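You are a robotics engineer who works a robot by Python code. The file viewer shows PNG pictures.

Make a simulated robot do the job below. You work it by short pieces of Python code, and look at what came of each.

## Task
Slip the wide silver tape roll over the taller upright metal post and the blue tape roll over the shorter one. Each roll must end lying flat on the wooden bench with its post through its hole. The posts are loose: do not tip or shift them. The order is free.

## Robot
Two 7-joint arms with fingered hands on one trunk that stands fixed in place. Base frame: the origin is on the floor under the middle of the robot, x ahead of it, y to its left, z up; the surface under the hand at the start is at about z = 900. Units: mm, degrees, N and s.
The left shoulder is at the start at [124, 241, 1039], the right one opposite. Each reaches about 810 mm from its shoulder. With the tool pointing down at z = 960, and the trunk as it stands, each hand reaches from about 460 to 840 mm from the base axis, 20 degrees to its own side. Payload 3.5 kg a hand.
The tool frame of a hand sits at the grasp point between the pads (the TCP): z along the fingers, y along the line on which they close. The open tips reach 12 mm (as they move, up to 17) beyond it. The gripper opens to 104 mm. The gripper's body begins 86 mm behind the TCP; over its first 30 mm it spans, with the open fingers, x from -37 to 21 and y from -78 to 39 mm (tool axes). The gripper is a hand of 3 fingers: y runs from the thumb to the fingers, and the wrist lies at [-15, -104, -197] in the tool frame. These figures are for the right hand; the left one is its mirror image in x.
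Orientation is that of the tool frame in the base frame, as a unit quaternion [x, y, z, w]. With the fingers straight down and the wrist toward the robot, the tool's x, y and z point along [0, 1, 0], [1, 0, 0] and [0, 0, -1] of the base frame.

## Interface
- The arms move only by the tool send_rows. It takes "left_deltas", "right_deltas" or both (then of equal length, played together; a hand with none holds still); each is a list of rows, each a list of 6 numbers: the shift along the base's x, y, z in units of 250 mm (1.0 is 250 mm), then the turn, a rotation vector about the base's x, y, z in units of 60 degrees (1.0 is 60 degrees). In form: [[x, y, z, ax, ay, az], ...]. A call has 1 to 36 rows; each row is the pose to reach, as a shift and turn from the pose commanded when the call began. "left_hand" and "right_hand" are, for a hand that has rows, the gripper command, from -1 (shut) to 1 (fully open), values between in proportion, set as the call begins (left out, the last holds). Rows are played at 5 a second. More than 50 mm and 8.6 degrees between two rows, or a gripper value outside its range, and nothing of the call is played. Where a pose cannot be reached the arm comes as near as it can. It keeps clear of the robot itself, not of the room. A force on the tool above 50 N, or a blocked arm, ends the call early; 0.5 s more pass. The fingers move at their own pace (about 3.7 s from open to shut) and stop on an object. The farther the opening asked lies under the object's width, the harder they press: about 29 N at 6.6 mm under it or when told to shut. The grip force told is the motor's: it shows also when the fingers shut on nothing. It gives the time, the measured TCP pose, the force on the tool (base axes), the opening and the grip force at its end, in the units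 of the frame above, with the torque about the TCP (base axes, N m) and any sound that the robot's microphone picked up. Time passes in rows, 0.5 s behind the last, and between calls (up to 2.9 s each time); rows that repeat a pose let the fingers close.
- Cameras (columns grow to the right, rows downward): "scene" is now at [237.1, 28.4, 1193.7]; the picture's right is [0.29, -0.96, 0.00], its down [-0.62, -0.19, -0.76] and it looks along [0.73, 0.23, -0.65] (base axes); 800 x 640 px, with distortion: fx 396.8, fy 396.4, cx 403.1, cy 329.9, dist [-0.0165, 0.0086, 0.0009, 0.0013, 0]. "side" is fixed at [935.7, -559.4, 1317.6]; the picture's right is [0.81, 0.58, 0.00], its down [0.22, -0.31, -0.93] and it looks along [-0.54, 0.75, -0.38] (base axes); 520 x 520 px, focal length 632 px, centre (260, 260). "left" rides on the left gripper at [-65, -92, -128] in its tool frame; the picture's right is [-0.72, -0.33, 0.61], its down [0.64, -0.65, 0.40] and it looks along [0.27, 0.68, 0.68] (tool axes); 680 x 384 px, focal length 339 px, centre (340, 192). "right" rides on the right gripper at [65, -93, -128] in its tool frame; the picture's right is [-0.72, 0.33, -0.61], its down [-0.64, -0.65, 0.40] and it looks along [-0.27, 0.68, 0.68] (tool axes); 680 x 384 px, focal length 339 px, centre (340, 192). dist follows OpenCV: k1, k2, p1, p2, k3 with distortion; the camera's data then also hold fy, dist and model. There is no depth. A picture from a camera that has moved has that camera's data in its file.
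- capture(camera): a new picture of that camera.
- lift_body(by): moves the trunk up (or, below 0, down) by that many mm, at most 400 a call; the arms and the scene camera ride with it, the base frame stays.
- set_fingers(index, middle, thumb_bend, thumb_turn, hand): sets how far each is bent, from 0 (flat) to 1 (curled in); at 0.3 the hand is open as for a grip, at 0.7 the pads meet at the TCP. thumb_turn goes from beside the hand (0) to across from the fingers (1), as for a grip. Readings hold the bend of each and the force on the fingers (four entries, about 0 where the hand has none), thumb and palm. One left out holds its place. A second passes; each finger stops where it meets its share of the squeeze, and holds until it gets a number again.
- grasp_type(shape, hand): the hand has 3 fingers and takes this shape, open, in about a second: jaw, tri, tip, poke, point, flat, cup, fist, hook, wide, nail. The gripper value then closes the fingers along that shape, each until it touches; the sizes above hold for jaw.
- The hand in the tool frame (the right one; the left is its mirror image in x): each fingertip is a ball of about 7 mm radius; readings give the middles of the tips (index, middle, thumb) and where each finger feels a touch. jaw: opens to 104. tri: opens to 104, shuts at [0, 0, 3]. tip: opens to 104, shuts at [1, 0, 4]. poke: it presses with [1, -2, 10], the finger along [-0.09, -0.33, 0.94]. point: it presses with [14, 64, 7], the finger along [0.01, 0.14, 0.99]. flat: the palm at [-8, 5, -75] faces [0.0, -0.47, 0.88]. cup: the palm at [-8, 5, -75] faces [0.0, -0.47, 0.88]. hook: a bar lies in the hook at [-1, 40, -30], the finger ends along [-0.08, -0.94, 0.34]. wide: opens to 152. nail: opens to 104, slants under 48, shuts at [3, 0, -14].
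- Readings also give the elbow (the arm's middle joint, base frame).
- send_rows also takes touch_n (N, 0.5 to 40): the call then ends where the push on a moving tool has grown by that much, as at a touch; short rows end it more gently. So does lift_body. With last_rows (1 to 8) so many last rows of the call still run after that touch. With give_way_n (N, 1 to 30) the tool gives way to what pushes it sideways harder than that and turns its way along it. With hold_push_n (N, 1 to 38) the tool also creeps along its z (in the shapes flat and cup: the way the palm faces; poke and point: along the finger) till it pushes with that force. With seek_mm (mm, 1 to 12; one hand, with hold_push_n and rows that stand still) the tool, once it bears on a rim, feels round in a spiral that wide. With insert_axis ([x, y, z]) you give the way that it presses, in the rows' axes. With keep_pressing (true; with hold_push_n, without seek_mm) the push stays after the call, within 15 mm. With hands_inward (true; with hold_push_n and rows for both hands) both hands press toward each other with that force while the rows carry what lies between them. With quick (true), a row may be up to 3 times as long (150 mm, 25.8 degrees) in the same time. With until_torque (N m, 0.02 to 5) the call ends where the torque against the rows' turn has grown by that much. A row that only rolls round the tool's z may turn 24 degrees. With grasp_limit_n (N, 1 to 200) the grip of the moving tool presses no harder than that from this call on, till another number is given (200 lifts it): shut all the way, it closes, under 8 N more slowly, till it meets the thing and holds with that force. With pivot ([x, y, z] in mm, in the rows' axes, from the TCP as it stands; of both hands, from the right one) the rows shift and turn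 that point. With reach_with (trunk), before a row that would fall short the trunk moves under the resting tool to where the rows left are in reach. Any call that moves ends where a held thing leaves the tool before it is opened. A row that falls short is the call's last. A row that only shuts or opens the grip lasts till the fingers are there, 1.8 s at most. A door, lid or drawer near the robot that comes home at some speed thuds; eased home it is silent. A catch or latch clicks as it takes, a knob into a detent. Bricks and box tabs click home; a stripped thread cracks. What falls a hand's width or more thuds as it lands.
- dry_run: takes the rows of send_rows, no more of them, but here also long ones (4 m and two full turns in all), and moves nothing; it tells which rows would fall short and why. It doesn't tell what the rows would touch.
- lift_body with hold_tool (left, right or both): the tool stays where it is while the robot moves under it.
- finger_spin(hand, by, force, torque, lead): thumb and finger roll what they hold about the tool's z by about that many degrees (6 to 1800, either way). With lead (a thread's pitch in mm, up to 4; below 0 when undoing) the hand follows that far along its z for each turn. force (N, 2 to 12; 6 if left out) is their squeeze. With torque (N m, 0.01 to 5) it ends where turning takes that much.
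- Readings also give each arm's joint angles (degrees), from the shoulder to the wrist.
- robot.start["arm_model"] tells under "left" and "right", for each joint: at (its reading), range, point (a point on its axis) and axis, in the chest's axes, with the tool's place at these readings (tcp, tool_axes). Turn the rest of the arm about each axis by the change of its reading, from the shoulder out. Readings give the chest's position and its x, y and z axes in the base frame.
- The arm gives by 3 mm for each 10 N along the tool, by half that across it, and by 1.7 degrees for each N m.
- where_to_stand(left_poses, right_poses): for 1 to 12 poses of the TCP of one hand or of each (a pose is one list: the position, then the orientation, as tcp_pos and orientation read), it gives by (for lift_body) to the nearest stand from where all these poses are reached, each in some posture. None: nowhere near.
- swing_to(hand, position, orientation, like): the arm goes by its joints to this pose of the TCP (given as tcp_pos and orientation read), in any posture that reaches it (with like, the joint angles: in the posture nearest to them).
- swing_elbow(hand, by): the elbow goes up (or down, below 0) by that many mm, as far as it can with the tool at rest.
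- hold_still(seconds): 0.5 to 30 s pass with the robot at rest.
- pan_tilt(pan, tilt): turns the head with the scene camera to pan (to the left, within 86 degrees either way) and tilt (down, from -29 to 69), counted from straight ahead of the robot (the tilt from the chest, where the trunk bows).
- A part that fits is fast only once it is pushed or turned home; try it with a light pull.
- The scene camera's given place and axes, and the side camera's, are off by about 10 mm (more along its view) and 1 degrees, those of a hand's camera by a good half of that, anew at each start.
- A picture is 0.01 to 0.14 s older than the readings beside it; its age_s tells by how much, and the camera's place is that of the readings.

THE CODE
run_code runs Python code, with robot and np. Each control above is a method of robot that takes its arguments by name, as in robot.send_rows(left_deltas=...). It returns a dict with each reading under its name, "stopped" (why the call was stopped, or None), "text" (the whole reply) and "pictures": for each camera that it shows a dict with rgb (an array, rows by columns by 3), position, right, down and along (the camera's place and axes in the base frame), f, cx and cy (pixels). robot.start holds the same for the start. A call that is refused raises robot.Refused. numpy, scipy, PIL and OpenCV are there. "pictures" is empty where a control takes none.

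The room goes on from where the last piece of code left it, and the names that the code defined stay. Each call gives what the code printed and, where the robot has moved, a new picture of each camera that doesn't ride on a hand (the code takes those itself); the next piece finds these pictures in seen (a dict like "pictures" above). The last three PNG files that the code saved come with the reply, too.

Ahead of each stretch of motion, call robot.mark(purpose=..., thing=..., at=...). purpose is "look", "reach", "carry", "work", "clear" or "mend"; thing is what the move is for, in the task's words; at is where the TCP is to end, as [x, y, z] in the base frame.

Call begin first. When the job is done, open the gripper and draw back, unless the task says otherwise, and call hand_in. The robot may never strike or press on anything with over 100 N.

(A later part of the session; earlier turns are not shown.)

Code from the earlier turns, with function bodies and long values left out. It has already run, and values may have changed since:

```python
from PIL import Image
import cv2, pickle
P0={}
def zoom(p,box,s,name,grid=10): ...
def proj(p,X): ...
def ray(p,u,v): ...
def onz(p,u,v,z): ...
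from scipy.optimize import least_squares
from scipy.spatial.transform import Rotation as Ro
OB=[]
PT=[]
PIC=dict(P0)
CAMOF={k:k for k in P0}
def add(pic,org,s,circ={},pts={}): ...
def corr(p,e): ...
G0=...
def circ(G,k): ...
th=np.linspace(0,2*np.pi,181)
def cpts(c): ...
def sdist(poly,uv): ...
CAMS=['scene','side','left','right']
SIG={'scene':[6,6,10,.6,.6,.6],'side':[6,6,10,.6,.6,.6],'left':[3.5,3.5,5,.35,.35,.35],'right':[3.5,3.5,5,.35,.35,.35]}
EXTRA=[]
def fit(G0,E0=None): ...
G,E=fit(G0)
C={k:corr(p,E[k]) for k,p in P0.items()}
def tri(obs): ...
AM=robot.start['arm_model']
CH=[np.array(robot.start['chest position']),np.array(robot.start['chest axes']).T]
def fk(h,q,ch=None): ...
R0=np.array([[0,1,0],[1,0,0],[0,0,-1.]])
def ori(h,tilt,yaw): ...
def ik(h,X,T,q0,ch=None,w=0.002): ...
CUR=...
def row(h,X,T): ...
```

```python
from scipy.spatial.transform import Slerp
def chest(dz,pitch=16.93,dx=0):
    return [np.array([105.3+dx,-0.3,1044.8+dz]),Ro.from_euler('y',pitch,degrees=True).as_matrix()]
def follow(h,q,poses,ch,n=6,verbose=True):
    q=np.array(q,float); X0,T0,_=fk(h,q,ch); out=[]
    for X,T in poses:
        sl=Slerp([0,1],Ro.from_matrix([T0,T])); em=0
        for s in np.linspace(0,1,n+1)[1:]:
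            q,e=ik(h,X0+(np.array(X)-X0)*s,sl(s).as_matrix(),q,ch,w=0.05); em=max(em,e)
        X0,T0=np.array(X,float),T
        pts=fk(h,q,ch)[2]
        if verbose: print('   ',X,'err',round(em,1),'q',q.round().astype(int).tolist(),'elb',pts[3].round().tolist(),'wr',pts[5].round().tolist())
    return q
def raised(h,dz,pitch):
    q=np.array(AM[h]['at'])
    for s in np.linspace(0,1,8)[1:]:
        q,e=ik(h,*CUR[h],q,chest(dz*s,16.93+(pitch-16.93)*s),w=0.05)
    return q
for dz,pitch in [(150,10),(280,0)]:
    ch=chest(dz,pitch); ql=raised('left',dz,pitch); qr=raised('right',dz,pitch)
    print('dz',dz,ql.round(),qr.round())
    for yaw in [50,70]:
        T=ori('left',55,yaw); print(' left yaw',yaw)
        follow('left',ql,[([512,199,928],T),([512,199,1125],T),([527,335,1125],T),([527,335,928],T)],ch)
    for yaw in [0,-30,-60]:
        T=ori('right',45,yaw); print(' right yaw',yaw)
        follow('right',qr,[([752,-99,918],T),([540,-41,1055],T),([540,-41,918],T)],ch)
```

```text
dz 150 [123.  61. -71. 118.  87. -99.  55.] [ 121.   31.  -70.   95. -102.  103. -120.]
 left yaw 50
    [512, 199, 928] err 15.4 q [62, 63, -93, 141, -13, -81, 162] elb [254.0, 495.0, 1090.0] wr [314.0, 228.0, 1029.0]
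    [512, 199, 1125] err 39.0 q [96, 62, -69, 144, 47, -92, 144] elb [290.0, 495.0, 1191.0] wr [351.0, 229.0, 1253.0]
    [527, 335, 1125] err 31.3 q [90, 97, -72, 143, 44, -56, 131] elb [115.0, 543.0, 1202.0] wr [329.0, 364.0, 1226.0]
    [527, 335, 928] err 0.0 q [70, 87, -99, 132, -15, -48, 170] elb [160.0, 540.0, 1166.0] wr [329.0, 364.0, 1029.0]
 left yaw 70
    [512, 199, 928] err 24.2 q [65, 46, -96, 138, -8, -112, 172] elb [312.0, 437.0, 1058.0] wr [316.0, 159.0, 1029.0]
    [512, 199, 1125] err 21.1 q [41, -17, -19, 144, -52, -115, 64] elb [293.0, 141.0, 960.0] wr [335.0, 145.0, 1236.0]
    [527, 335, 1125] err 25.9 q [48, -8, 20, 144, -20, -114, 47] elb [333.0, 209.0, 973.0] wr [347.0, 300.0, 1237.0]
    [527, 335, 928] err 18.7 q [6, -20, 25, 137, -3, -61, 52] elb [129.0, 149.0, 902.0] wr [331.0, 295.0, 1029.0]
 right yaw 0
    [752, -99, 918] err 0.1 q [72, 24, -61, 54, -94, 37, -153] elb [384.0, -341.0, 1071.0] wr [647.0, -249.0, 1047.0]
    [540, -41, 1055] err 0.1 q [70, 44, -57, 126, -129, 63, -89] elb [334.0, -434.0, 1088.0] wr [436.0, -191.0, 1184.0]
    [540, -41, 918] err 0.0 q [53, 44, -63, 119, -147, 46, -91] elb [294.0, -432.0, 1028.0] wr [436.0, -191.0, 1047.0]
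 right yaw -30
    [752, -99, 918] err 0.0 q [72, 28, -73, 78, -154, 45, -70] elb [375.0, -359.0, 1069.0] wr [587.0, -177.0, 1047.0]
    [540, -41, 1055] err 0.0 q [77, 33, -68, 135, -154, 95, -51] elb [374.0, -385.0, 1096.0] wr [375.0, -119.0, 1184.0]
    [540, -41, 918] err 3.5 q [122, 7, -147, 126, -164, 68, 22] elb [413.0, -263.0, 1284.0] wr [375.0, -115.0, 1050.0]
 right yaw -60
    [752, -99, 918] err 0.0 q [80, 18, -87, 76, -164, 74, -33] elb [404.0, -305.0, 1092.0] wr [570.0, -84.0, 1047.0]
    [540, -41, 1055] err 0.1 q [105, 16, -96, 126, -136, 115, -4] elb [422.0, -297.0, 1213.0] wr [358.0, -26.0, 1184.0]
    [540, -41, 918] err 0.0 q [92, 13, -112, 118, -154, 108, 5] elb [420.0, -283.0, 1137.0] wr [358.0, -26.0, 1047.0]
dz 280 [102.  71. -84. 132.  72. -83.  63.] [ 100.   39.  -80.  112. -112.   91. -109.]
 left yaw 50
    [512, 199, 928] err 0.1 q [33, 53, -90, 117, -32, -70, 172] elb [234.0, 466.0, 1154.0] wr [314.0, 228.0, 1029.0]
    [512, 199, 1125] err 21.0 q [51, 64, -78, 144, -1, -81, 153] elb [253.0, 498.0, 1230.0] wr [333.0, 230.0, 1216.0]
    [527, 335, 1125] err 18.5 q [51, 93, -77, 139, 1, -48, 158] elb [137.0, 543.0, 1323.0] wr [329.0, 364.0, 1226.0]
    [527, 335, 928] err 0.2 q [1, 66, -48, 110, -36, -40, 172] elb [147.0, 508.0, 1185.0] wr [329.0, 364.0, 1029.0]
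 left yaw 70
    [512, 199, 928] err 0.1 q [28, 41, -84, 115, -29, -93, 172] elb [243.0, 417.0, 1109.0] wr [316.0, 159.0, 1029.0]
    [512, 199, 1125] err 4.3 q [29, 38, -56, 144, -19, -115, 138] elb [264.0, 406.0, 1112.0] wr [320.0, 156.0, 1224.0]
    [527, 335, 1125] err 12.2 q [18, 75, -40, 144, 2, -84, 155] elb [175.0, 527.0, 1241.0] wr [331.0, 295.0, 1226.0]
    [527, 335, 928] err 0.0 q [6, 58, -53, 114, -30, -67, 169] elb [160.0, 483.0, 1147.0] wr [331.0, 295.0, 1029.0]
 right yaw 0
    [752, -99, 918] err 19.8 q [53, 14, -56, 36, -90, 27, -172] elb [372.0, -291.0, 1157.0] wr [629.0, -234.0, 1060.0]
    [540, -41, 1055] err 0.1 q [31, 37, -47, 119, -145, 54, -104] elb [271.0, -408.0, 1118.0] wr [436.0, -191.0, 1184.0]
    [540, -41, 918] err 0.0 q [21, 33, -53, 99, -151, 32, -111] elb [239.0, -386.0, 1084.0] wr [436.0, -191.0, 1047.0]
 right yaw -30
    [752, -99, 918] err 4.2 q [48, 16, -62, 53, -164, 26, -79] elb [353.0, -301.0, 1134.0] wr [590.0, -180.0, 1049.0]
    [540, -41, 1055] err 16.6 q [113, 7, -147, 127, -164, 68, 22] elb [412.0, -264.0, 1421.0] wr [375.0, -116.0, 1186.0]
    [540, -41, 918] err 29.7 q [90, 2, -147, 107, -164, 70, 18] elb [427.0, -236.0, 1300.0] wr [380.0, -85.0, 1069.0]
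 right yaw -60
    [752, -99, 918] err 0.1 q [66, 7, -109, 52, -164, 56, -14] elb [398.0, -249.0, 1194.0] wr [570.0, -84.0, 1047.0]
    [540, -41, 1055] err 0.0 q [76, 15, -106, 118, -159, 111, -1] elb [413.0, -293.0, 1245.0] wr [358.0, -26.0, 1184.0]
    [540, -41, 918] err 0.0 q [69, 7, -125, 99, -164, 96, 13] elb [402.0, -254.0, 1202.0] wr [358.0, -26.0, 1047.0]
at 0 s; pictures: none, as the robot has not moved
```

```python
for yaw in [-10,10,25]:
    T=ori('right',55,yaw)
    W=[[512,199,1030],[512,199,928],[512,199,1125],[527,335,1125],[527,335,928]]
    r=robot.dry_run(right_deltas=[row('right',w,T) for w in W]); print('R silver',yaw,r['text'].split('\n')[0])
    for dz in [0,150]:
        follow('right',raised('right',dz,17),[(w,T) for w in W],chest(dz))
for yaw in [-20,-40,-60]:
    T=ori('right',45,yaw);T2=ori('right',45,0)
    W=[([752,-99,1000],T),([752,-99,918],T),([700,-90,1055],T),([540,-41,1055],T2),([540,-41,918],T2)]
    r=robot.dry_run(right_deltas=[row('right',*w) for w in W]); print('R blue',yaw,r['text'].split('\n')[0])
    for dz in [0,150]:
        follow('right',raised('right',dz,17),W,chest(dz))
for yaw in [15,22,30]:
    T=ori('left',48,yaw);T2=ori('left',48,0)
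    W=[([512,199,1100],T),([512,199,928],T),([512,199,1125],T),([527,335,1125],T2),([527,335,928],T2)]
    r=robot.dry_run(left_deltas=[row('left',*w) for w in W]); print('L silver',yaw,r['text'].split('\n')[0])
    for dz in [0,150]:
        follow('left',raised('left',dz,17),W,chest(dz))
```

```text
489.0, 1.0, 1131.0]
    [512, 199, 928] err 0.0 q [73, 8, -76, 85, -123, 31, -115] elb [378.0, -256.0, 1025.0] wr [489.0, 1.0, 1029.0]
    [512, 199, 1125] err 0.0 q [92, 7, -65, 94, -114, 51, -103] elb [420.0, -250.0, 1122.0] wr [489.0, 1.0, 1226.0]
    [527, 335, 1125] err 0.0 q [98, -20, -67, 57, -112, 44, -113] elb [397.0, -112.0, 1155.0] wr [504.0, 137.0, 1226.0]
    [527, 335, 928] err 0.1 q [77, -22, -75, 44, -110, 26, -133] elb [361.0, -102.0, 1061.0] wr [504.0, 137.0, 1029.0]
R blue -20 every row is in reach
    [752, -99, 1000] err 0.0 q [102, 30, -63, 78, -121, 60, -98] elb [399.0, -368.0, 1028.0] wr [603.0, -204.0, 1129.0]
    [752, -99, 918] err 0.0 q [93, 32, -66, 81, -127, 53, -94] elb [390.0, -376.0, 986.0] wr [603.0, -204.0, 1047.0]
    [700, -90, 1055] err 0.0 q [107, 33, -61, 90, -119, 70, -90] elb [391.0, -384.0, 1051.0] wr [551.0, -195.0, 1184.0]
    [540, -41, 1055] err 0.0 q [104, 41, -56, 118, -107, 72, -88] elb [367.0, -423.0, 1042.0] wr [436.0, -191.0, 1184.0]
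    [540, -41, 918] err 0.0 q [86, 47, -64, 126, -126, 60, -85] elb [340.0, -442.0, 969.0] wr [436.0, -191.0, 1047.0]
    [752, -99, 1000] err 0.0 q [86, 31, -68, 79, -133, 46, -93] elb [382.0, -375.0, 1103.0] wr [603.0, -204.0, 1129.0]
    [752, -99, 918] err 0.0 q [79, 29, -69, 73, -139, 36, -92] elb [373.0, -363.0, 1067.0] wr [603.0, -204.0, 1047.0]
    [700, -90, 1055] err 0.0 q [88, 37, -65, 97, -134, 58, -84] elb [372.0, -401.0, 1118.0] wr [551.0, -195.0, 1184.0]
    [540, -41, 1055] err 0.0 q [84, 47, -65, 126, -128, 58, -85] elb [337.0, -443.0, 1113.0] wr [436.0, -191.0, 1184.0]
    [540, -41, 918] err 0.0 q [67, 46, -71, 119, -149, 43, -85] elb [305.0, -439.0, 1048.0] wr [436.0, -191.0, 1047.0]
R blue -40 every row is in reach
    [752, -99, 1000] err 0.0 q [105, 27, -70, 84, -137, 74, -69] elb [406.0, -351.0, 1040.0] wr [576.0, -147.0, 1129.0]
    [752, -99, 918] err 0.0 q [97, 28, -73, 87, -145, 68, -63] elb [400.0, -359.0, 998.0] wr [576.0, -147.0, 1047.0]
    [700, -90, 1055] err 0.0 q [110, 28, -67, 94, -133, 85, -65] elb [401.0, -361.0, 1066.0] wr [524.0, -138.0, 1184.0]
    [540, -41, 1055] err 0.0 q [104, 42, -56, 118, -107, 72, -88] elb [366.0, -423.0, 1043.0] wr [436.0, -191.0, 1184.0]
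    [540, -41, 918] err 0.0 q [86, 47, -64, 126, -126, 59, -85] elb [340.0, -442.0, 970.0] wr [436.0, -191.0, 1047.0]
    [752, -99, 1000] err 0.0 q [88, 28, -73, 86, -154, 63, -61] elb [392.0, -357.0, 1105.0] wr [576.0, -147.0, 1129.0]
    [752, -99, 918] err 0.0 q [80, 26, -75, 80, -162, 55, -56] elb [381.0, -347.0, 1068.0] wr [576.0, -147.0, 1047.0]
    [700, -90, 1055] err 0.0 q [91, 31, -70, 101, -151, 77, -58] elb [388.0, -375.0, 1123.0] wr [524.0, -138.0, 1184.0]
    [540, -41, 1055] err 0.0 q [88, 48, -70, 126, -128, 56, -82] elb [338.0, -447.0, 1128.0] wr [436.0, -191.0, 1184.0]
    [540, -41, 918] err 0.0 q [70, 47, -76, 119, -150, 42, -81] elb [311.0, -441.0, 1059.0] wr [436.0, -191.0, 1047.0]
R blue -60 every row is in reach
    [752, -99, 1000] err 0.0 q [109, 18, -76, 80, -144, 90, -49] elb [419.0, -309.0, 1058.0] wr [570.0, -84.0, 1129.0]
    [752, -99, 918] err 0.0 q [101, 20, -80, 83, -151, 85, -43] elb [417.0, -316.0, 1016.0] wr [570.0, -84.0, 1047.0]
    [700, -90, 1055] err 0.0 q [114, 19, -73, 90, -140, 101, -48] elb [414.0, -316.0, 1086.0] wr [518.0, -75.0, 1184.0]
    [540, -41, 1055] err 0.0 q [105, 42, -57, 118, -107, 72, -87] elb [366.0, -424.0, 1045.0] wr [436.0, -191.0, 1184.0]
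    [540, -41, 918] err 0.0 q [86, 47, -64, 126, -126, 59, -85] elb [340.0, -443.0, 971.0] wr [436.0, -191.0, 1047.0]
    [752, -99, 1000] err 0.0 q [92, 19, -79, 82, -160, 82, -41] elb [410.0, -313.0, 1117.0] wr [570.0, -84.0, 1129.0]
    [752, -99, 918] err 0.0 q [87, 18, -86, 76, -164, 74, -33] elb [403.0, -305.0, 1090.0] wr [570.0, -84.0, 1047.0]
    [700, -90, 1055] err 0.0 q [98, 23, -80, 97, -153, 95, -37] elb [411.0, -331.0, 1149.0] wr [518.0, -75.0, 1184.0]
    [540, -41, 1055] err 0.0 q [97, 50, -79, 126, -129, 51, -78] elb [339.0, -452.0, 1156.0] wr [436.0, -191.0, 1184.0]
    [540, -41, 918] err 0.0 q [78, 48, -84, 119, -152, 39, -74] elb [321.0, -444.0, 1081.0] wr [436.0, -191.0, 1047.0]
L silver 15 every row is in reach
    [512, 199, 1100] err 0.0 q [117, 72, -60, 126, 89, -69, 91] elb [236.0, 520.0, 1074.0] wr [371.0, 323.0, 1221.0]
    [512, 199, 928] err 0.0 q [95, 83, -75, 139, 59, -43, 101] elb [189.0, 536.0, 1033.0] wr [371.0, 323.0, 1049.0]
    [512, 199, 1125] err 0.0 q [121, 70, -59, 122, 92, -72, 91] elb [246.0, 514.0, 1084.0] wr [371.0, 323.0, 1246.0]
    [527, 335, 1125] err 0.0 q [113, 77, -56, 93, 117, -76, 41] elb [212.0, 529.0, 1065.0] wr [423.0, 492.0, 1246.0]
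    [527, 335, 928] err 0.0 q [92, 91, -74, 107, 127, -43, 18] elb [147.0, 542.0, 1041.0] wr [423.0, 492.0, 1049.0]
    [512, 199, 1100] err 0.0 q [100, 83, -75, 138, 64, -46, 99] elb [191.0, 536.0, 1188.0] wr [371.0, 323.0, 1221.0]
    [512, 199, 928] err 0.0 q [73, 78, -85, 131, 14, -29, 125] elb [203.0, 529.0, 1139.0] wr [371.0, 323.0, 1049.0]
    [512, 199, 1125] err 0.0 q [101, 82, -70, 137, 70, -50, 97] elb [195.0, 535.0, 1192.0] wr [371.0, 323.0, 1246.0]
    [527, 335, 1125] err 0.0 q [100, 90, -72, 106, 124, -50, 25] elb [152.0, 542.0, 1194.0] wr [423.0, 492.0, 1246.0]
    [527, 335, 928] err 0.0 q [79, 85, -88, 101, 148, -26, -17] elb [172.0, 538.0, 1165.0] wr [423.0, 492.0, 1049.0]
L silver 22 every row is in reach
    [512, 199, 1100] err 0.0 q [119, 71, -61, 129, 83, -73, 102] elb [241.0, 517.0, 1079.0] wr [356.0, 305.0, 1221.0]
    [512, 199, 928] err 0.0 q [96, 81, -76, 143, 49, -51, 115] elb [197.0, 534.0, 1032.0] wr [356.0, 305.0, 1049.0]
    [512, 199, 1125] err 0.0 q [123, 68, -60, 125, 86, -77, 101] elb [250.0, 511.0, 1089.0] wr [356.0, 305.0, 1246.0]
    [527, 335, 1125] err 0.0 q [114, 77, -56, 93, 118, -76, 41] elb [212.0, 529.0, 1065.0] wr [423.0, 492.0, 1246.0]
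    [527, 335, 928] err 0.0 q [92, 91, -74, 107, 127, -43, 18] elb [147.0, 542.0, 1041.0] wr [423.0, 492.0, 1049.0]
    [512, 199, 1100] err 0.0 q [100, 81, -75, 142, 55, -53, 112] elb [199.0, 534.0, 1188.0] wr [357.0, 305.0, 1221.0]
    [512, 199, 928] err 0.0 q [73, 76, -87, 134, 5, -39, 135] elb [208.0, 526.0, 1135.0] wr [356.0, 305.0, 1049.0]
    [512, 199, 1125] err 0.0 q [103, 80, -71, 141, 61, -56, 110] elb [203.0, 533.0, 1193.0] wr [356.0, 305.0, 1246.0]
    [527, 335, 1125] err 0.1 q [101, 90, -73, 106, 124, -50, 25] elb [152.0, 542.0, 1194.0] wr [423.0, 492.0, 1246.0]
    [527, 335, 928] err 0.1 q [81, 85, -89, 101, 148, -26, -17] elb [173.0, 538.0, 1166.0] wr [423.0, 492.0, 1049.0]
L silver 30 left hand would fall short: row 2, 3 (row 2: joint 4 at its end (1 is at the shoulder); short by 63.0 mm and 0.0 degrees; another posture of the arm reaches the last pose; with reach_with the robot looks for a place from which the rows are in reach)
    [512, 199, 1100] err 0.0 q [122, 68, -62, 132, 78, -81, 113] elb [252.0, 511.0, 1087.0] wr [343.0, 283.0, 1221.0]
    [512, 199, 928] err 8.9 q [98, 78, -77, 144, 45, -60, 124] elb [215.0, 529.0, 1031.0] wr [354.0, 288.0, 1053.0]
    [512, 199, 1125] err 5.9 q [125, 66, -61, 129, 80, -83, 112] elb [260.0, 505.0, 1098.0] wr [343.0, 283.0, 1246.0]
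    [527, 335, 1125] err 0.0 q [114, 77, -57, 93, 118, -76, 41] elb [212.0, 529.0, 1065.0] wr [423.0, 492.0, 1246.0]
    [527, 335, 928] err 0.0 q [92, 91, -74, 107, 127, -43, 18] elb [147.0, 542.0, 1041.0] wr [423.0, 492.0, 1049.0]
    [512, 199, 1100] err 7.2 q [101, 77, -74, 144, 51, -63, 122] elb [217.0, 529.0, 1187.0] wr [352.0, 286.0, 1225.0]
    [512, 199, 928] err 9.2 q [73, 73, -89, 138, 1, -52, 143] elb [219.0, 521.0, 1126.0] wr [343.0, 283.0, 1049.0]
    [512, 199, 1125] err 9.2 q [104, 77, -71, 144, 56, -66, 121] elb [220.0, 528.0, 1193.0] wr [347.0, 284.0, 1248.0]
    [527, 335, 1125] err 0.1 q [101, 90, -74, 106, 124, -50, 25] elb [152.0, 542.0, 1194.0] wr [423.0, 492.0, 1246.0]
    [527, 335, 928] err 0.1 q [81, 85, -90, 101, 148, -26, -17] elb [173.0, 538.0, 1166.0] wr [423.0, 492.0, 1049.0]
at 0 s; pictures: scene, side
```

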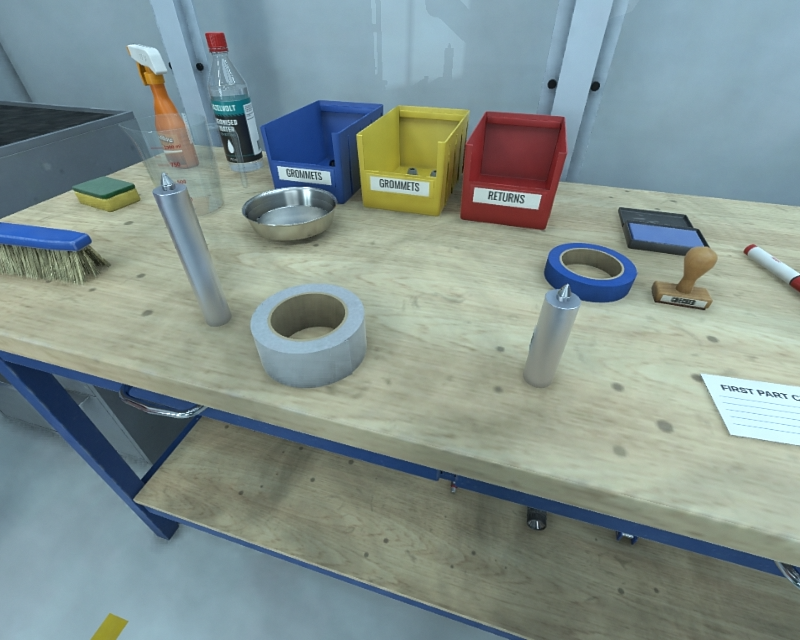

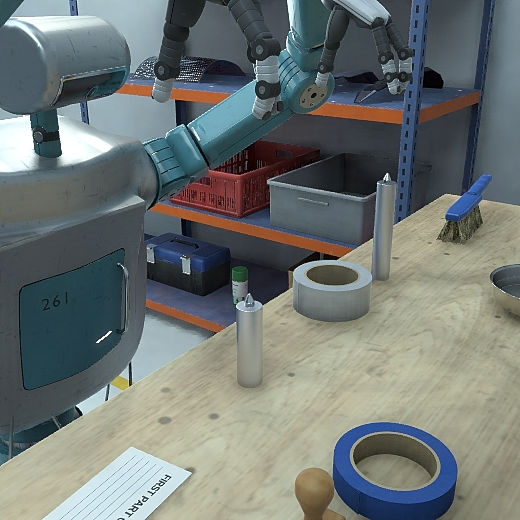

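```python
for yaw in [-10,0,10]:
    T=ori('right',55,yaw)
    W=[[512,199,1030],[512,199,928],[512,199,1125],[527,335,1125],[527,335,928]]
    r=robot.dry_run(right_deltas=[row('right',w,T) for w in W]); print('R silver',yaw,r['text'].split('\n')[0])
    for dz in [0,150]:
        follow('right',raised('right',dz,17),[(w,T) for w in W[1:]],chest(dz))
print(r.keys())
```

```text
R silver -10 right hand would fall short: row 4, 5 (row 4: joint 2 at its end (1 is at the shoulder); short by 7.0 mm and 0.0 degrees; another posture of the arm reaches the last pose; with reach_with the robot looks for a place from which the rows are in reach)
    [512, 199, 928] err 0.0 q [93, 2, -80, 108, -158, 76, -45] elb [419.0, -222.0, 972.0] wr [380.0, 49.0, 1029.0]
    [512, 199, 1125] err 0.0 q [114, -4, -60, 97, -134, 86, -57] elb [419.0, -193.0, 1092.0] wr [380.0, 49.0, 1226.0]
    [527, 335, 1125] err 7.0 q [140, -23, -89, 60, -110, 54, -49] elb [346.0, -97.0, 1186.0] wr [395.0, 177.0, 1222.0]
    [527, 335, 928] err 4.5 q [105, -23, -90, 72, -151, 61, -39] elb [391.0, -97.0, 1030.0] wr [395.0, 183.0, 1028.0]
    [512, 199, 928] err 3.7 q [127, -23, -140, 100, -164, 54, 30] elb [386.0, -106.0, 1262.0] wr [378.0, 53.0, 1032.0]
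    [512, 199, 1125] err 0.0 q [160, -13, -127, 108, -141, 36, 19] elb [313.0, -152.0, 1409.0] wr [380.0, 50.0, 1226.0]
    [527, 335, 1125] err 1.9 q [117, -23, -92, 72, -139, 59, -37] elb [387.0, -97.0, 1232.0] wr [395.0, 183.0, 1225.0]
    [527, 335, 928] err 13.4 q [90, -23, -104, 65, -164, 50, -29] elb [378.0, -97.0, 1106.0] wr [403.0, 173.0, 1037.0]
R silver 0 every row is in reach
    [512, 199, 928] err 0.0 q [89, 5, -75, 107, -152, 66, -59] elb [415.0, -241.0, 954.0] wr [408.0, 29.0, 1029.0]
    [512, 199, 1125] err 0.0 q [112, -1, -58, 95, -128, 77, -68] elb [423.0, -209.0, 1079.0] wr [408.0, 29.0, 1226.0]
    [527, 335, 1125] err 0.2 q [128, -23, -74, 57, -117, 57, -68] elb [371.0, -98.0, 1142.0] wr [423.0, 165.0, 1226.0]
    [527, 335, 928] err 0.0 q [107, -19, -92, 72, -144, 49, -46] elb [400.0, -114.0, 1037.0] wr [423.0, 165.0, 1029.0]
    [512, 199, 928] err 14.0 q [76, 7, -85, 97, -164, 50, -59] elb [385.0, -250.0, 1035.0] wr [422.0, 28.0, 1041.0]
    [512, 199, 1125] err 6.3 q [104, 6, -81, 107, -142, 63, -51] elb [427.0, -247.0, 1180.0] wr [408.0, 29.0, 1226.0]
    [527, 335, 1125] err 0.0 q [106, -20, -82, 71, -142, 55, -56] elb [399.0, -112.0, 1190.0] wr [423.0, 165.0, 1226.0]
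    [527, 335, 928] err 0.2 q [91, -22, -106, 61, -164, 39, -32] elb [380.0, -100.0, 1107.0] wr [423.0, 165.0, 1029.0]
R silver 10 every row is in reach
    [512, 199, 928] err 0.0 q [87, 7, -71, 104, -142, 57, -75] elb [412.0, -252.0, 943.0] wr [439.0, 13.0, 1029.0]
    [512, 199, 1125] err 0.0 q [110, 1, -57, 92, -119, 70, -81] elb [425.0, -220.0, 1071.0] wr [439.0, 13.0, 1226.0]
    [527, 335, 1125] err 0.1 q [122, -23, -66, 54, -114, 54, -87] elb [380.0, -99.0, 1119.0] wr [454.0, 149.0, 1226.0]
    [527, 335, 928] err 0.0 q [99, -17, -83, 69, -138, 43, -70] elb [402.0, -125.0, 1003.0] wr [454.0, 149.0, 1029.0]
    [512, 199, 928] err 0.0 q [69, 8, -77, 95, -158, 41, -78] elb [366.0, -256.0, 1007.0] wr [439.0, 13.0, 1029.0]
    [512, 199, 1125] err 0.0 q [90, 5, -66, 103, -137, 62, -78] elb [418.0, -242.0, 1113.0] wr [439.0, 13.0, 1226.0]
    [527, 335, 1125] err 0.0 q [96, -20, -69, 69, -139, 52, -82] elb [395.0, -112.0, 1145.0] wr [454.0, 149.0, 1226.0]
    [527, 335, 928] err 0.0 q [75, -19, -81, 58, -157, 32, -78] elb [359.0, -114.0, 1046.0] wr [454.0, 149.0, 1029.0]
dict_keys(['stopped', 'text', 'every row is in reach', 'right fingertips at the last pose, as now bent (base frame)', 'pictures'])
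at 0 s; pictures: scene, side
```

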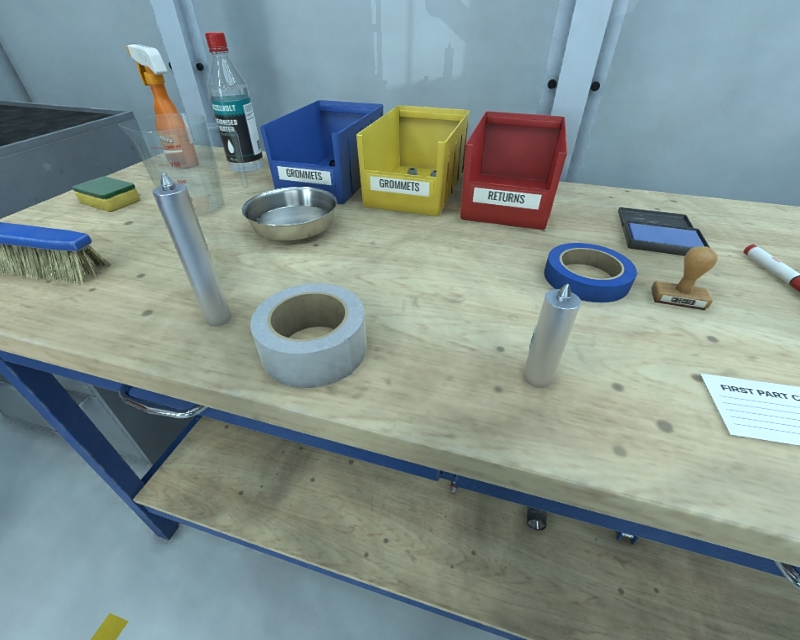

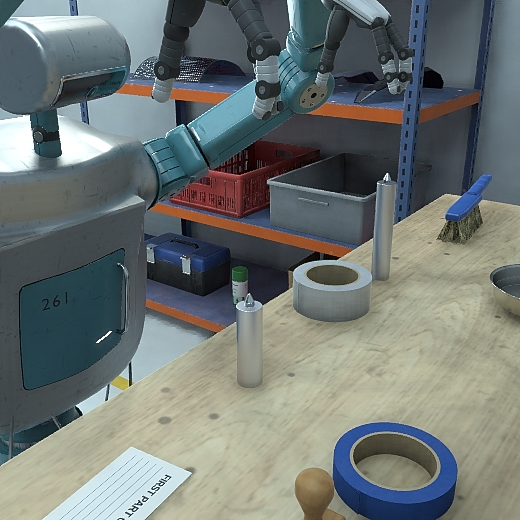

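```python
def ps(w,T): return [float(a) for a in w]+list(Ro.from_matrix(T).as_quat())
RP=[ps([752,-99,918],ori('right',45,-45)),ps([752,-99,1055],ori('right',45,-45)),ps([540,-41,1055],ori('right',45,-10)),ps([540,-41,918],ori('right',45,-10))]
T=ori('left',55,45)
for x in [540,512,490,470,450,430,410,390]:
    LP=[ps([x,199,z],T) for z in [928,970,1010,1050,1090,1130,1170,1210]]
    print(x,robot.where_to_stand(left_poses=LP)['text'],'| both',robot.where_to_stand(left_poses=LP,right_poses=RP*2)['text'])
```

```text
540 by: 100.0 | both by: 100.0
512 by: 200.0 | both by: None
490 by: 200.0 | both by: None
470 by: 300.0 | both by: None
450 by: 400.0 | both by: None
430 by: 400.0 | both by: None
410 by: 500.0 | both by: None
390 by: 500.0 | both by: None
at 0 s; pictures: scene, side
```

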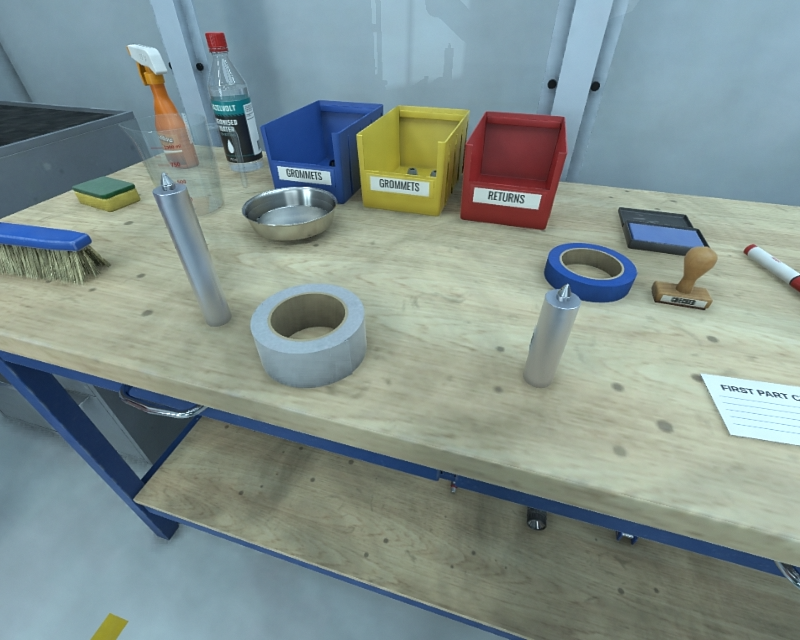

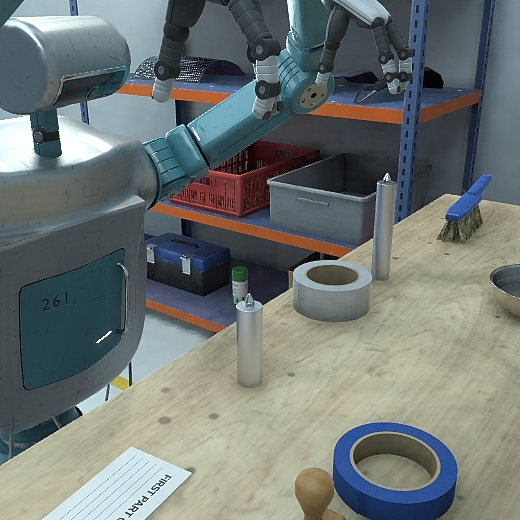

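```python
def show(r,h):
    print('t',r['time'],'stopped',r['stopped'])
    for k in ['tcp_pos','orientation','ft_force','wrist_torque','finger_gap','gripper_force','bend','finger forces','fingertips','joint angles','elbow']:
        print(' ',k,r.get(h+'_'+k))
    for k in r:
        if 'touch' in k or 'sound' in k: print(' ',k,r[k])
    print('  chest',r['chest position'],r['chest axes'][0])
    global CH,LAST
    CH=[np.array(r['chest position']),np.array(r['chest axes']).T]; LAST=r
def sync(r):
    for h in ['left','right']:
        CUR[h]=(np.array(r[h+'_tcp_pos']),Ro.from_quat(r[h+'_orientation']).as_matrix())
robot.mark(purpose='reach',thing='wide silver tape roll',at=[512,199,928])
r=robot.lift_body(by=140,hold_tool='both'); show(r,'left'); show(r,'right')
r=robot.grasp_type(shape='wide',hand='left'); show(r,'left'); sync(r)
for yaw in [30,38,45]:
    T=ori('left',54,yaw);T2=ori('left',54,15)
    W=[([512,185,1100],T),([512,199,928],T),([512,199,1125],T),([527,335,1125],T2),([527,335,928],T2)]
    rr=robot.dry_run(left_deltas=[row('left',*w) for w in W]); print('L silver',yaw,rr['text'].split('\n')[0])
    follow('left',r['left_joint angles'],W,CH)
```

```text
t 2.8 stopped None
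  tcp_pos [502.1, 268.4, 1211.3]
  orientation [0.707, 0.707, 0.0, -0.001]
  ft_force [0.2, 0.4, 0.0]
  wrist_torque [-0.03, -0.04, 0.05]
  finger_gap 103.7
  gripper_force 0.2
  bend [0.3, 0.3, 0.3, 0.97]
  finger forces [0.1, 0.0, 0.1, 0.0, 0.1, 0.0]
  fingertips [[-6.1, 58.2, 3.3], [11.1, 58.8, 3.8], [-0.3, -59.6, 1.7]]
  joint angles [120.1, 54.9, -72.8, 105.2, 82.8, -96.8, 48.6]
  elbow [253.2, 475.2, 1262.0]
  chest [51.5, -0.2, 1185.1] [0.9895, 0.0, -0.1448]
t 2.8 stopped None
  tcp_pos [575.3, -136.0, 1241.6]
  orientation [0.707, 0.707, 0.0, -0.001]
  ft_force [0.5, -0.1, 0.2]
  wrist_torque [0.0, 0.01, 0.01]
  finger_gap 103.6
  gripper_force 0.0
  bend [0.3, 0.3, 0.3, 0.97]
  finger forces [0.0, 0.0, 0.1, 0.0, 0.1, 0.0]
  fingertips [[5.7, 58.3, 2.8], [-11.0, 58.6, 3.3], [0.2, -58.8, 2.8]]
  joint angles [120.0, 25.9, -72.1, 79.9, -105.6, 98.2, -129.3]
  elbow [331.8, -351.2, 1296.3]
  chest [51.5, -0.2, 1185.1] [0.9895, 0.0, -0.1448]
t 3.7 stopped None
  tcp_pos [500.5, 266.4, 1212.5]
  orientation [0.707, 0.707, 0.0, 0.0]
  ft_force [-0.4, 0.3, 0.3]
  wrist_torque [0.02, -0.03, -0.02]
  finger_gap 148.9
  gripper_force 0.1
  bend [0.15, 0.18, 0.0, 1.0]
  finger forces [0.1, 0.0, 0.0, 0.0, 0.0, 0.0]
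  fingertips [[-6.8, 82.1, -12.9], [10.7, 80.1, -10.4], [0.5, -83.3, -15.0]]
  joint angles [120.2, 54.8, -72.8, 105.2, 82.8, -96.8, 48.6]
  elbow [253.2, 475.2, 1262.0]
  chest [51.3, -0.2, 1185.2] [0.9895, 0.0, -0.1446]
L silver 30 every row is in reach
    [512, 185, 1100] err 0.0 q [88, 71, -74, 136, 42, -58, 127] elb [194.0, 517.0, 1169.0] wr [337.0, 279.0, 1204.0]
    [512, 199, 928] err 0.0 q [62, 69, -82, 127, 1, -43, 145] elb [181.0, 512.0, 1107.0] wr [337.0, 293.0, 1032.0]
    [512, 199, 1125] err 0.0 q [91, 73, -71, 135, 49, -58, 122] elb [184.0, 521.0, 1177.0] wr [337.0, 293.0, 1229.0]
    [527, 335, 1125] err 0.1 q [88, 87, -71, 107, 109, -39, 48] elb [115.0, 540.0, 1184.0] wr [383.0, 471.0, 1229.0]
    [527, 335, 928] err 0.1 q [59, 81, -75, 100, 137, -12, 4] elb [133.0, 534.0, 1141.0] wr [383.0, 471.0, 1032.0]
L silver 38 every row is in reach
    [512, 185, 1100] err 0.0 q [89, 67, -75, 139, 36, -70, 136] elb [214.0, 507.0, 1167.0] wr [326.0, 254.0, 1204.0]
    [512, 199, 928] err 0.0 q [65, 66, -86, 130, -2, -56, 152] elb [195.0, 505.0, 1102.0] wr [326.0, 267.0, 1032.0]
    [512, 199, 1125] err 0.0 q [92, 70, -72, 138, 43, -69, 132] elb [202.0, 513.0, 1178.0] wr [326.0, 267.0, 1229.0]
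    [527, 335, 1125] err 0.1 q [89, 87, -72, 107, 109, -39, 48] elb [115.0, 540.0, 1185.0] wr [382.0, 471.0, 1229.0]
    [527, 335, 928] err 0.1 q [60, 81, -76, 100, 138, -12, 3] elb [133.0, 534.0, 1142.0] wr [383.0, 471.0, 1032.0]
L silver 45 every row is in reach
    [512, 185, 1100] err 0.0 q [90, 62, -76, 141, 33, -81, 143] elb [235.0, 495.0, 1167.0] wr [319.0, 230.0, 1204.0]
    [512, 199, 928] err 0.0 q [67, 62, -90, 132, -4, -68, 157] elb [212.0, 495.0, 1097.0] wr [319.0, 244.0, 1032.0]
    [512, 199, 1125] err 0.0 q [94, 65, -73, 140, 39, -80, 140] elb [223.0, 502.0, 1179.0] wr [319.0, 244.0, 1229.0]
    [527, 335, 1125] err 0.1 q [90, 87, -73, 107, 109, -39, 48] elb [115.0, 540.0, 1185.0] wr [382.0, 471.0, 1229.0]
    [527, 335, 928] err 0.2 q [60, 81, -76, 100, 138, -12, 3] elb [133.0, 534.0, 1142.0] wr [383.0, 471.0, 1032.0]
at 4 s; pictures: scene, side
```

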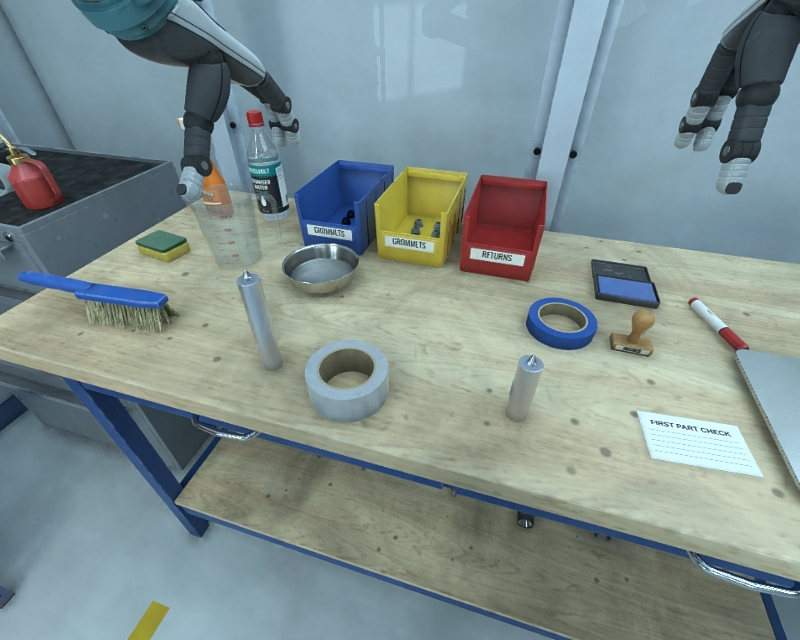

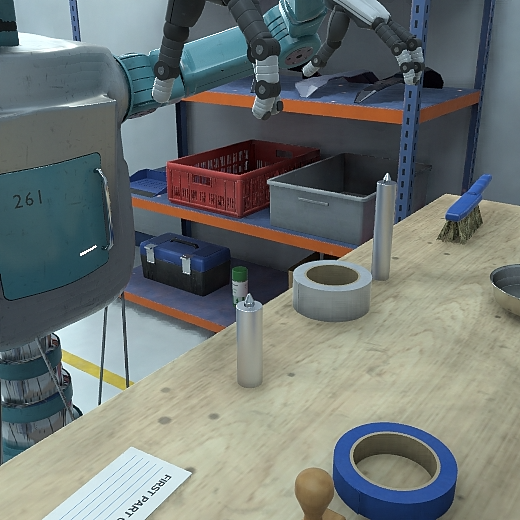

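```python
def tips(r,h):
    T=Ro.from_quat(r[h+'_orientation']).as_matrix(); return np.array(r[h+'_fingertips'])@T.T+np.array(r[h+'_tcp_pos'])
def overlay(p,cam,box,s,name,r=None,circs=None,extra=[]):
    im=zoom(p,box,s,name,grid=10 if s>=3 else 25); c=corr(p,E[cam]); o=np.array(box[:2])
    cs=[circ(G,k) for k in (circs if circs is not None else ['Tt','Tb','Pt','Pb','Sot','Sit','Sob','Bot','Bit','Bob'])]+list(extra)
    for cc in cs:
        X=cpts(cc)[::6]
        if ((X-c['position'])@c['along']).min()<10: continue
        for u in (proj(c,X)-o)*s: cv2.circle(im,tuple(int(a) for a in u),1,(255,0,0),-1)
    if r:
        for h in ['left','right']:
            for X in tips(r,h):
                z=(X-c['position'])@c['along']
                if z<10: continue
                u=(proj(c,X)[0]-o)*s; cv2.circle(im,tuple(int(a) for a in u),int(7*c['f']/z*s),(0,255,0),1)
    Image.fromarray(im).save(name); return im
def cap(c): return robot.capture(camera=c)['pictures'][c]
P1={c:cap(c) for c in CAMS}; R1=LAST
a=overlay(P1['scene'],'scene',(140,60,320,220),4,'t.png',R1)
b=overlay(P1['scene'],'scene',(650,60,790,220),4,'t.png',R1)
Image.fromarray(np.hstack([a,b])).save('a.png')
overlay(P1['side'],'side',(130,0,440,140),4,'b.png',R1)
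a=overlay(P1['left'],'left',(0,0,680,384),2,'t.png',R1)
b=overlay(P1['right'],'right',(0,0,680,384),2,'t.png',R1)
Image.fromarray(np.vstack([a,b])).save('c.png')
import os; os.remove('t.png')
```

```text
at 4 s; pictures: a.png, b.png, c.png
```

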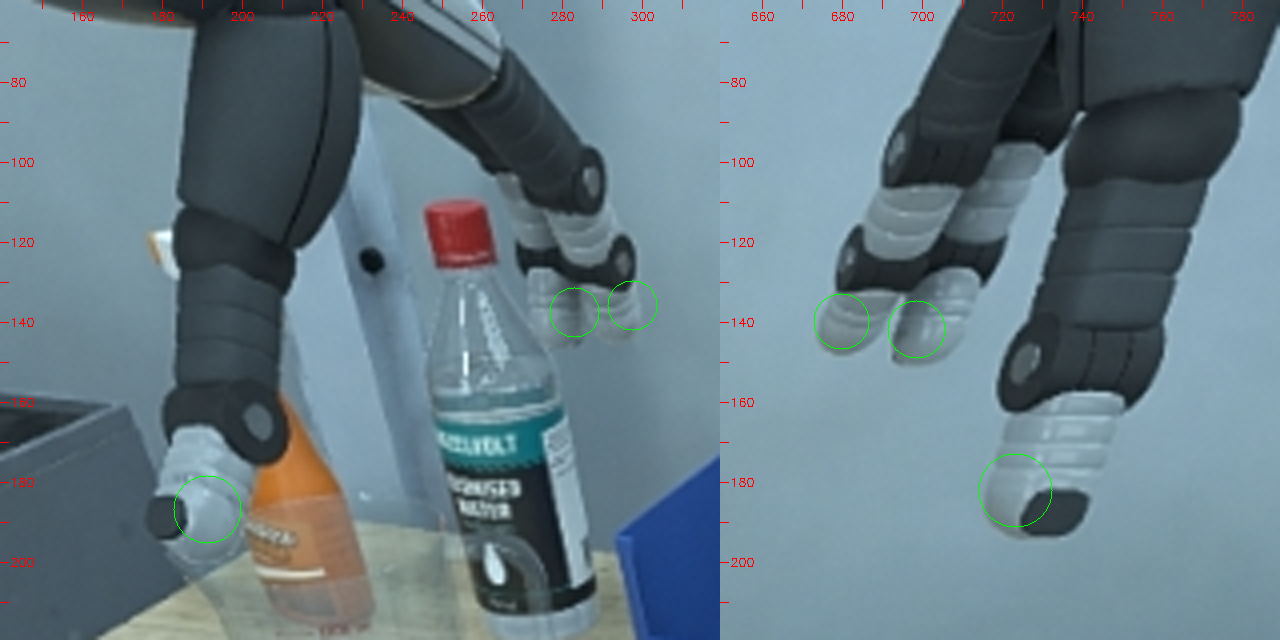

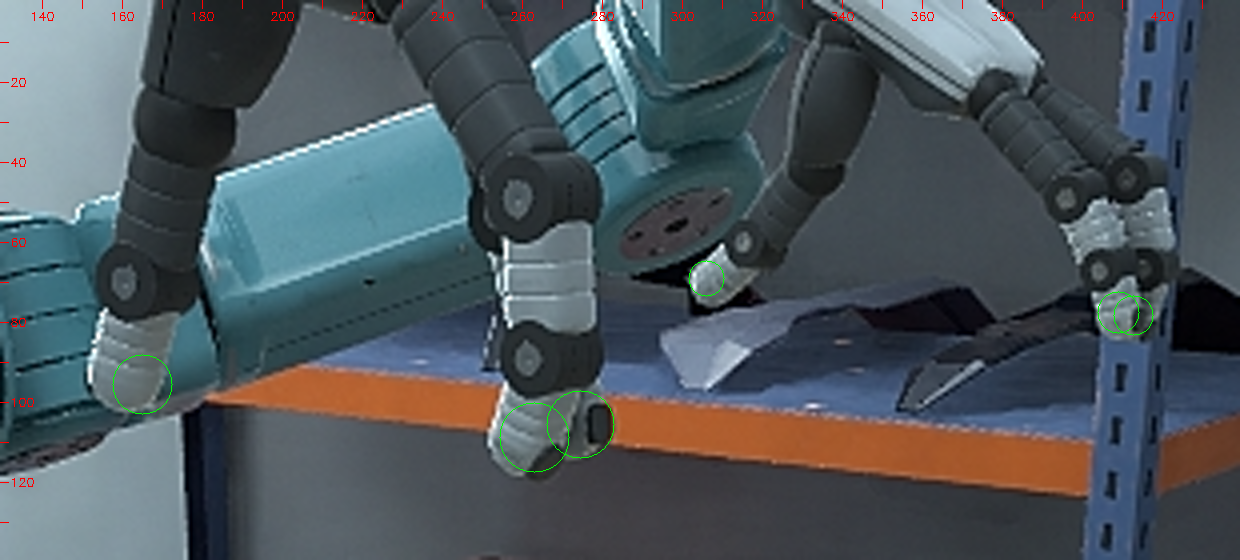

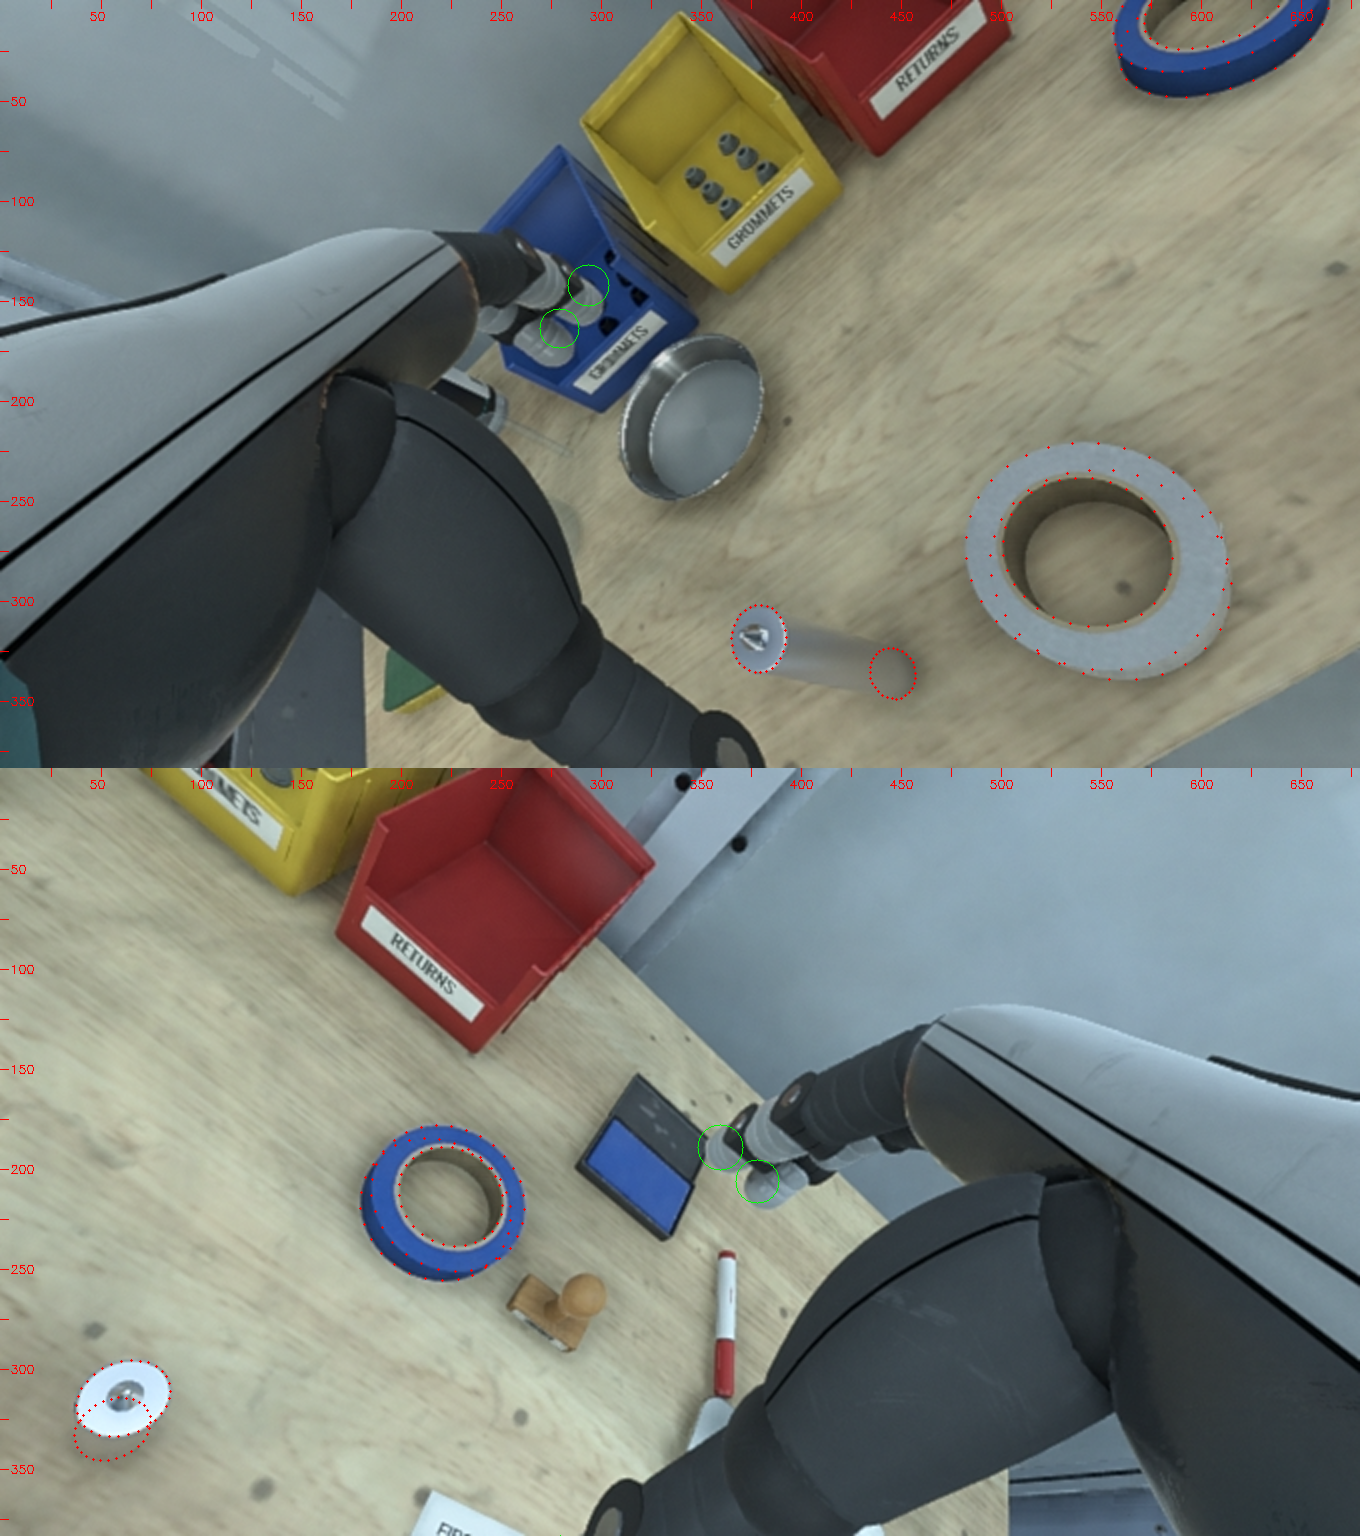

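```python
from scipy.ndimage import gaussian_filter1d
def plan(h,W,v=36,w=6.5,blend=25,n=None):
    """smooth rows through waypoints W=[(pos,R)], peak v mm and w deg a row"""
    x0,t0=CUR[h]; Xs=np.array([x0]+[a for a,_ in W],float); Rs=Ro.from_matrix([t0]+[b for _,b in W])
    seg=np.maximum(np.linalg.norm(np.diff(Xs,axis=0),axis=1),np.degrees((Rs[1:]*Rs[:-1].inv()).magnitude())*v/w)
    S=np.r_[0,np.cumsum(np.maximum(seg,1e-6))]; L=S[-1]; s=np.linspace(0,L,400)
    D=np.c_[np.array([np.interp(s,S,Xs[:,i]) for i in range(3)]).T-x0,np.degrees((Slerp(S,Rs)(s)*Rs[0].inv()).as_rotvec())]
    if blend and len(W)>1:
        Dp=np.vstack([2*D[0]-D[:0:-1],D,2*D[-1]-D[-2::-1]]); D=gaussian_filter1d(Dp,blend/L*400,axis=0)[399:799]
    n=n or int(min(36,max(3,np.ceil(L/v*1.5))))
    u=np.arange(1,n+1)/n; u=(3*u**2-2*u**3)*L
    return np.array([np.interp(u,s,D[:,i]) for i in range(6)]).T/[250,250,250,60,60,60]
def go(h,W,grip=None,v=36,w=6.5,blend=25,n=None,**kw):
    rows=plan(h,W,v,w,blend,n).tolist()
    d=robot.dry_run(**{h+'_deltas':rows})
    if 'every row is in reach' not in d['text']: raise RuntimeError(d['text'])
    a={h+'_deltas':rows}
    if grip is not None: a[h+'_hand']=grip
    r=robot.send_rows(**a,**kw)
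    if r['stopped']: CUR[h]=(np.array(r[h+'_tcp_pos']),Ro.from_quat(r[h+'_orientation']).as_matrix())
    else: CUR[h]=(np.array(W[-1][0],float),W[-1][1])
    show(r,h); return r
CUR['left']=(np.array([501,267.5,1212.]),R0); CUR['right']=(np.array([574.3,-136,1242.]),R0)
TS=ori('left',54,38)
robot.mark(purpose='reach',thing='wide silver tape roll',at=[512,199,928])
r=go('left',[([512,192,1100],TS),([513,197,1000],TS)],grip=0.82)
P2={c:cap(c) for c in CAMS}; R2=r
overlay(P2['scene'],'scene',(130,220,450,470),4,'a.png',R2)
overlay(P2['side'],'side',(180,100,440,340),4,'b.png',R2)
overlay(P2['left'],'left',(0,0,680,384),2,'c.png',R2);
```

```text
t 8.1 stopped None
  tcp_pos [513.5, 196.5, 999.2]
  orientation [0.394, 0.801, -0.198, 0.406]
  ft_force [0.7, -0.6, -0.1]
  wrist_torque [0.02, 0.03, 0.02]
  finger_gap 138.1
  gripper_force 0.1
  bend [0.2, 0.2, 0.0, 1.0]
  finger forces [0.0, 0.0, 0.0, 0.0, 0.0, 0.0]
  fingertips [[-5.9, 75.1, -8.0], [11.0, 76.2, -7.1], [0.3, -77.4, -8.7]]
  joint angles [74.0, 68.8, -81.8, 136.8, 13.9, -61.0, 143.7]
  elbow [196.3, 513.7, 1129.5]
  chest [51.1, -0.2, 1185.4] [0.9895, 0.0, -0.1443]
at 8 s; pictures: scene, side, a.png, b.png, c.png
```

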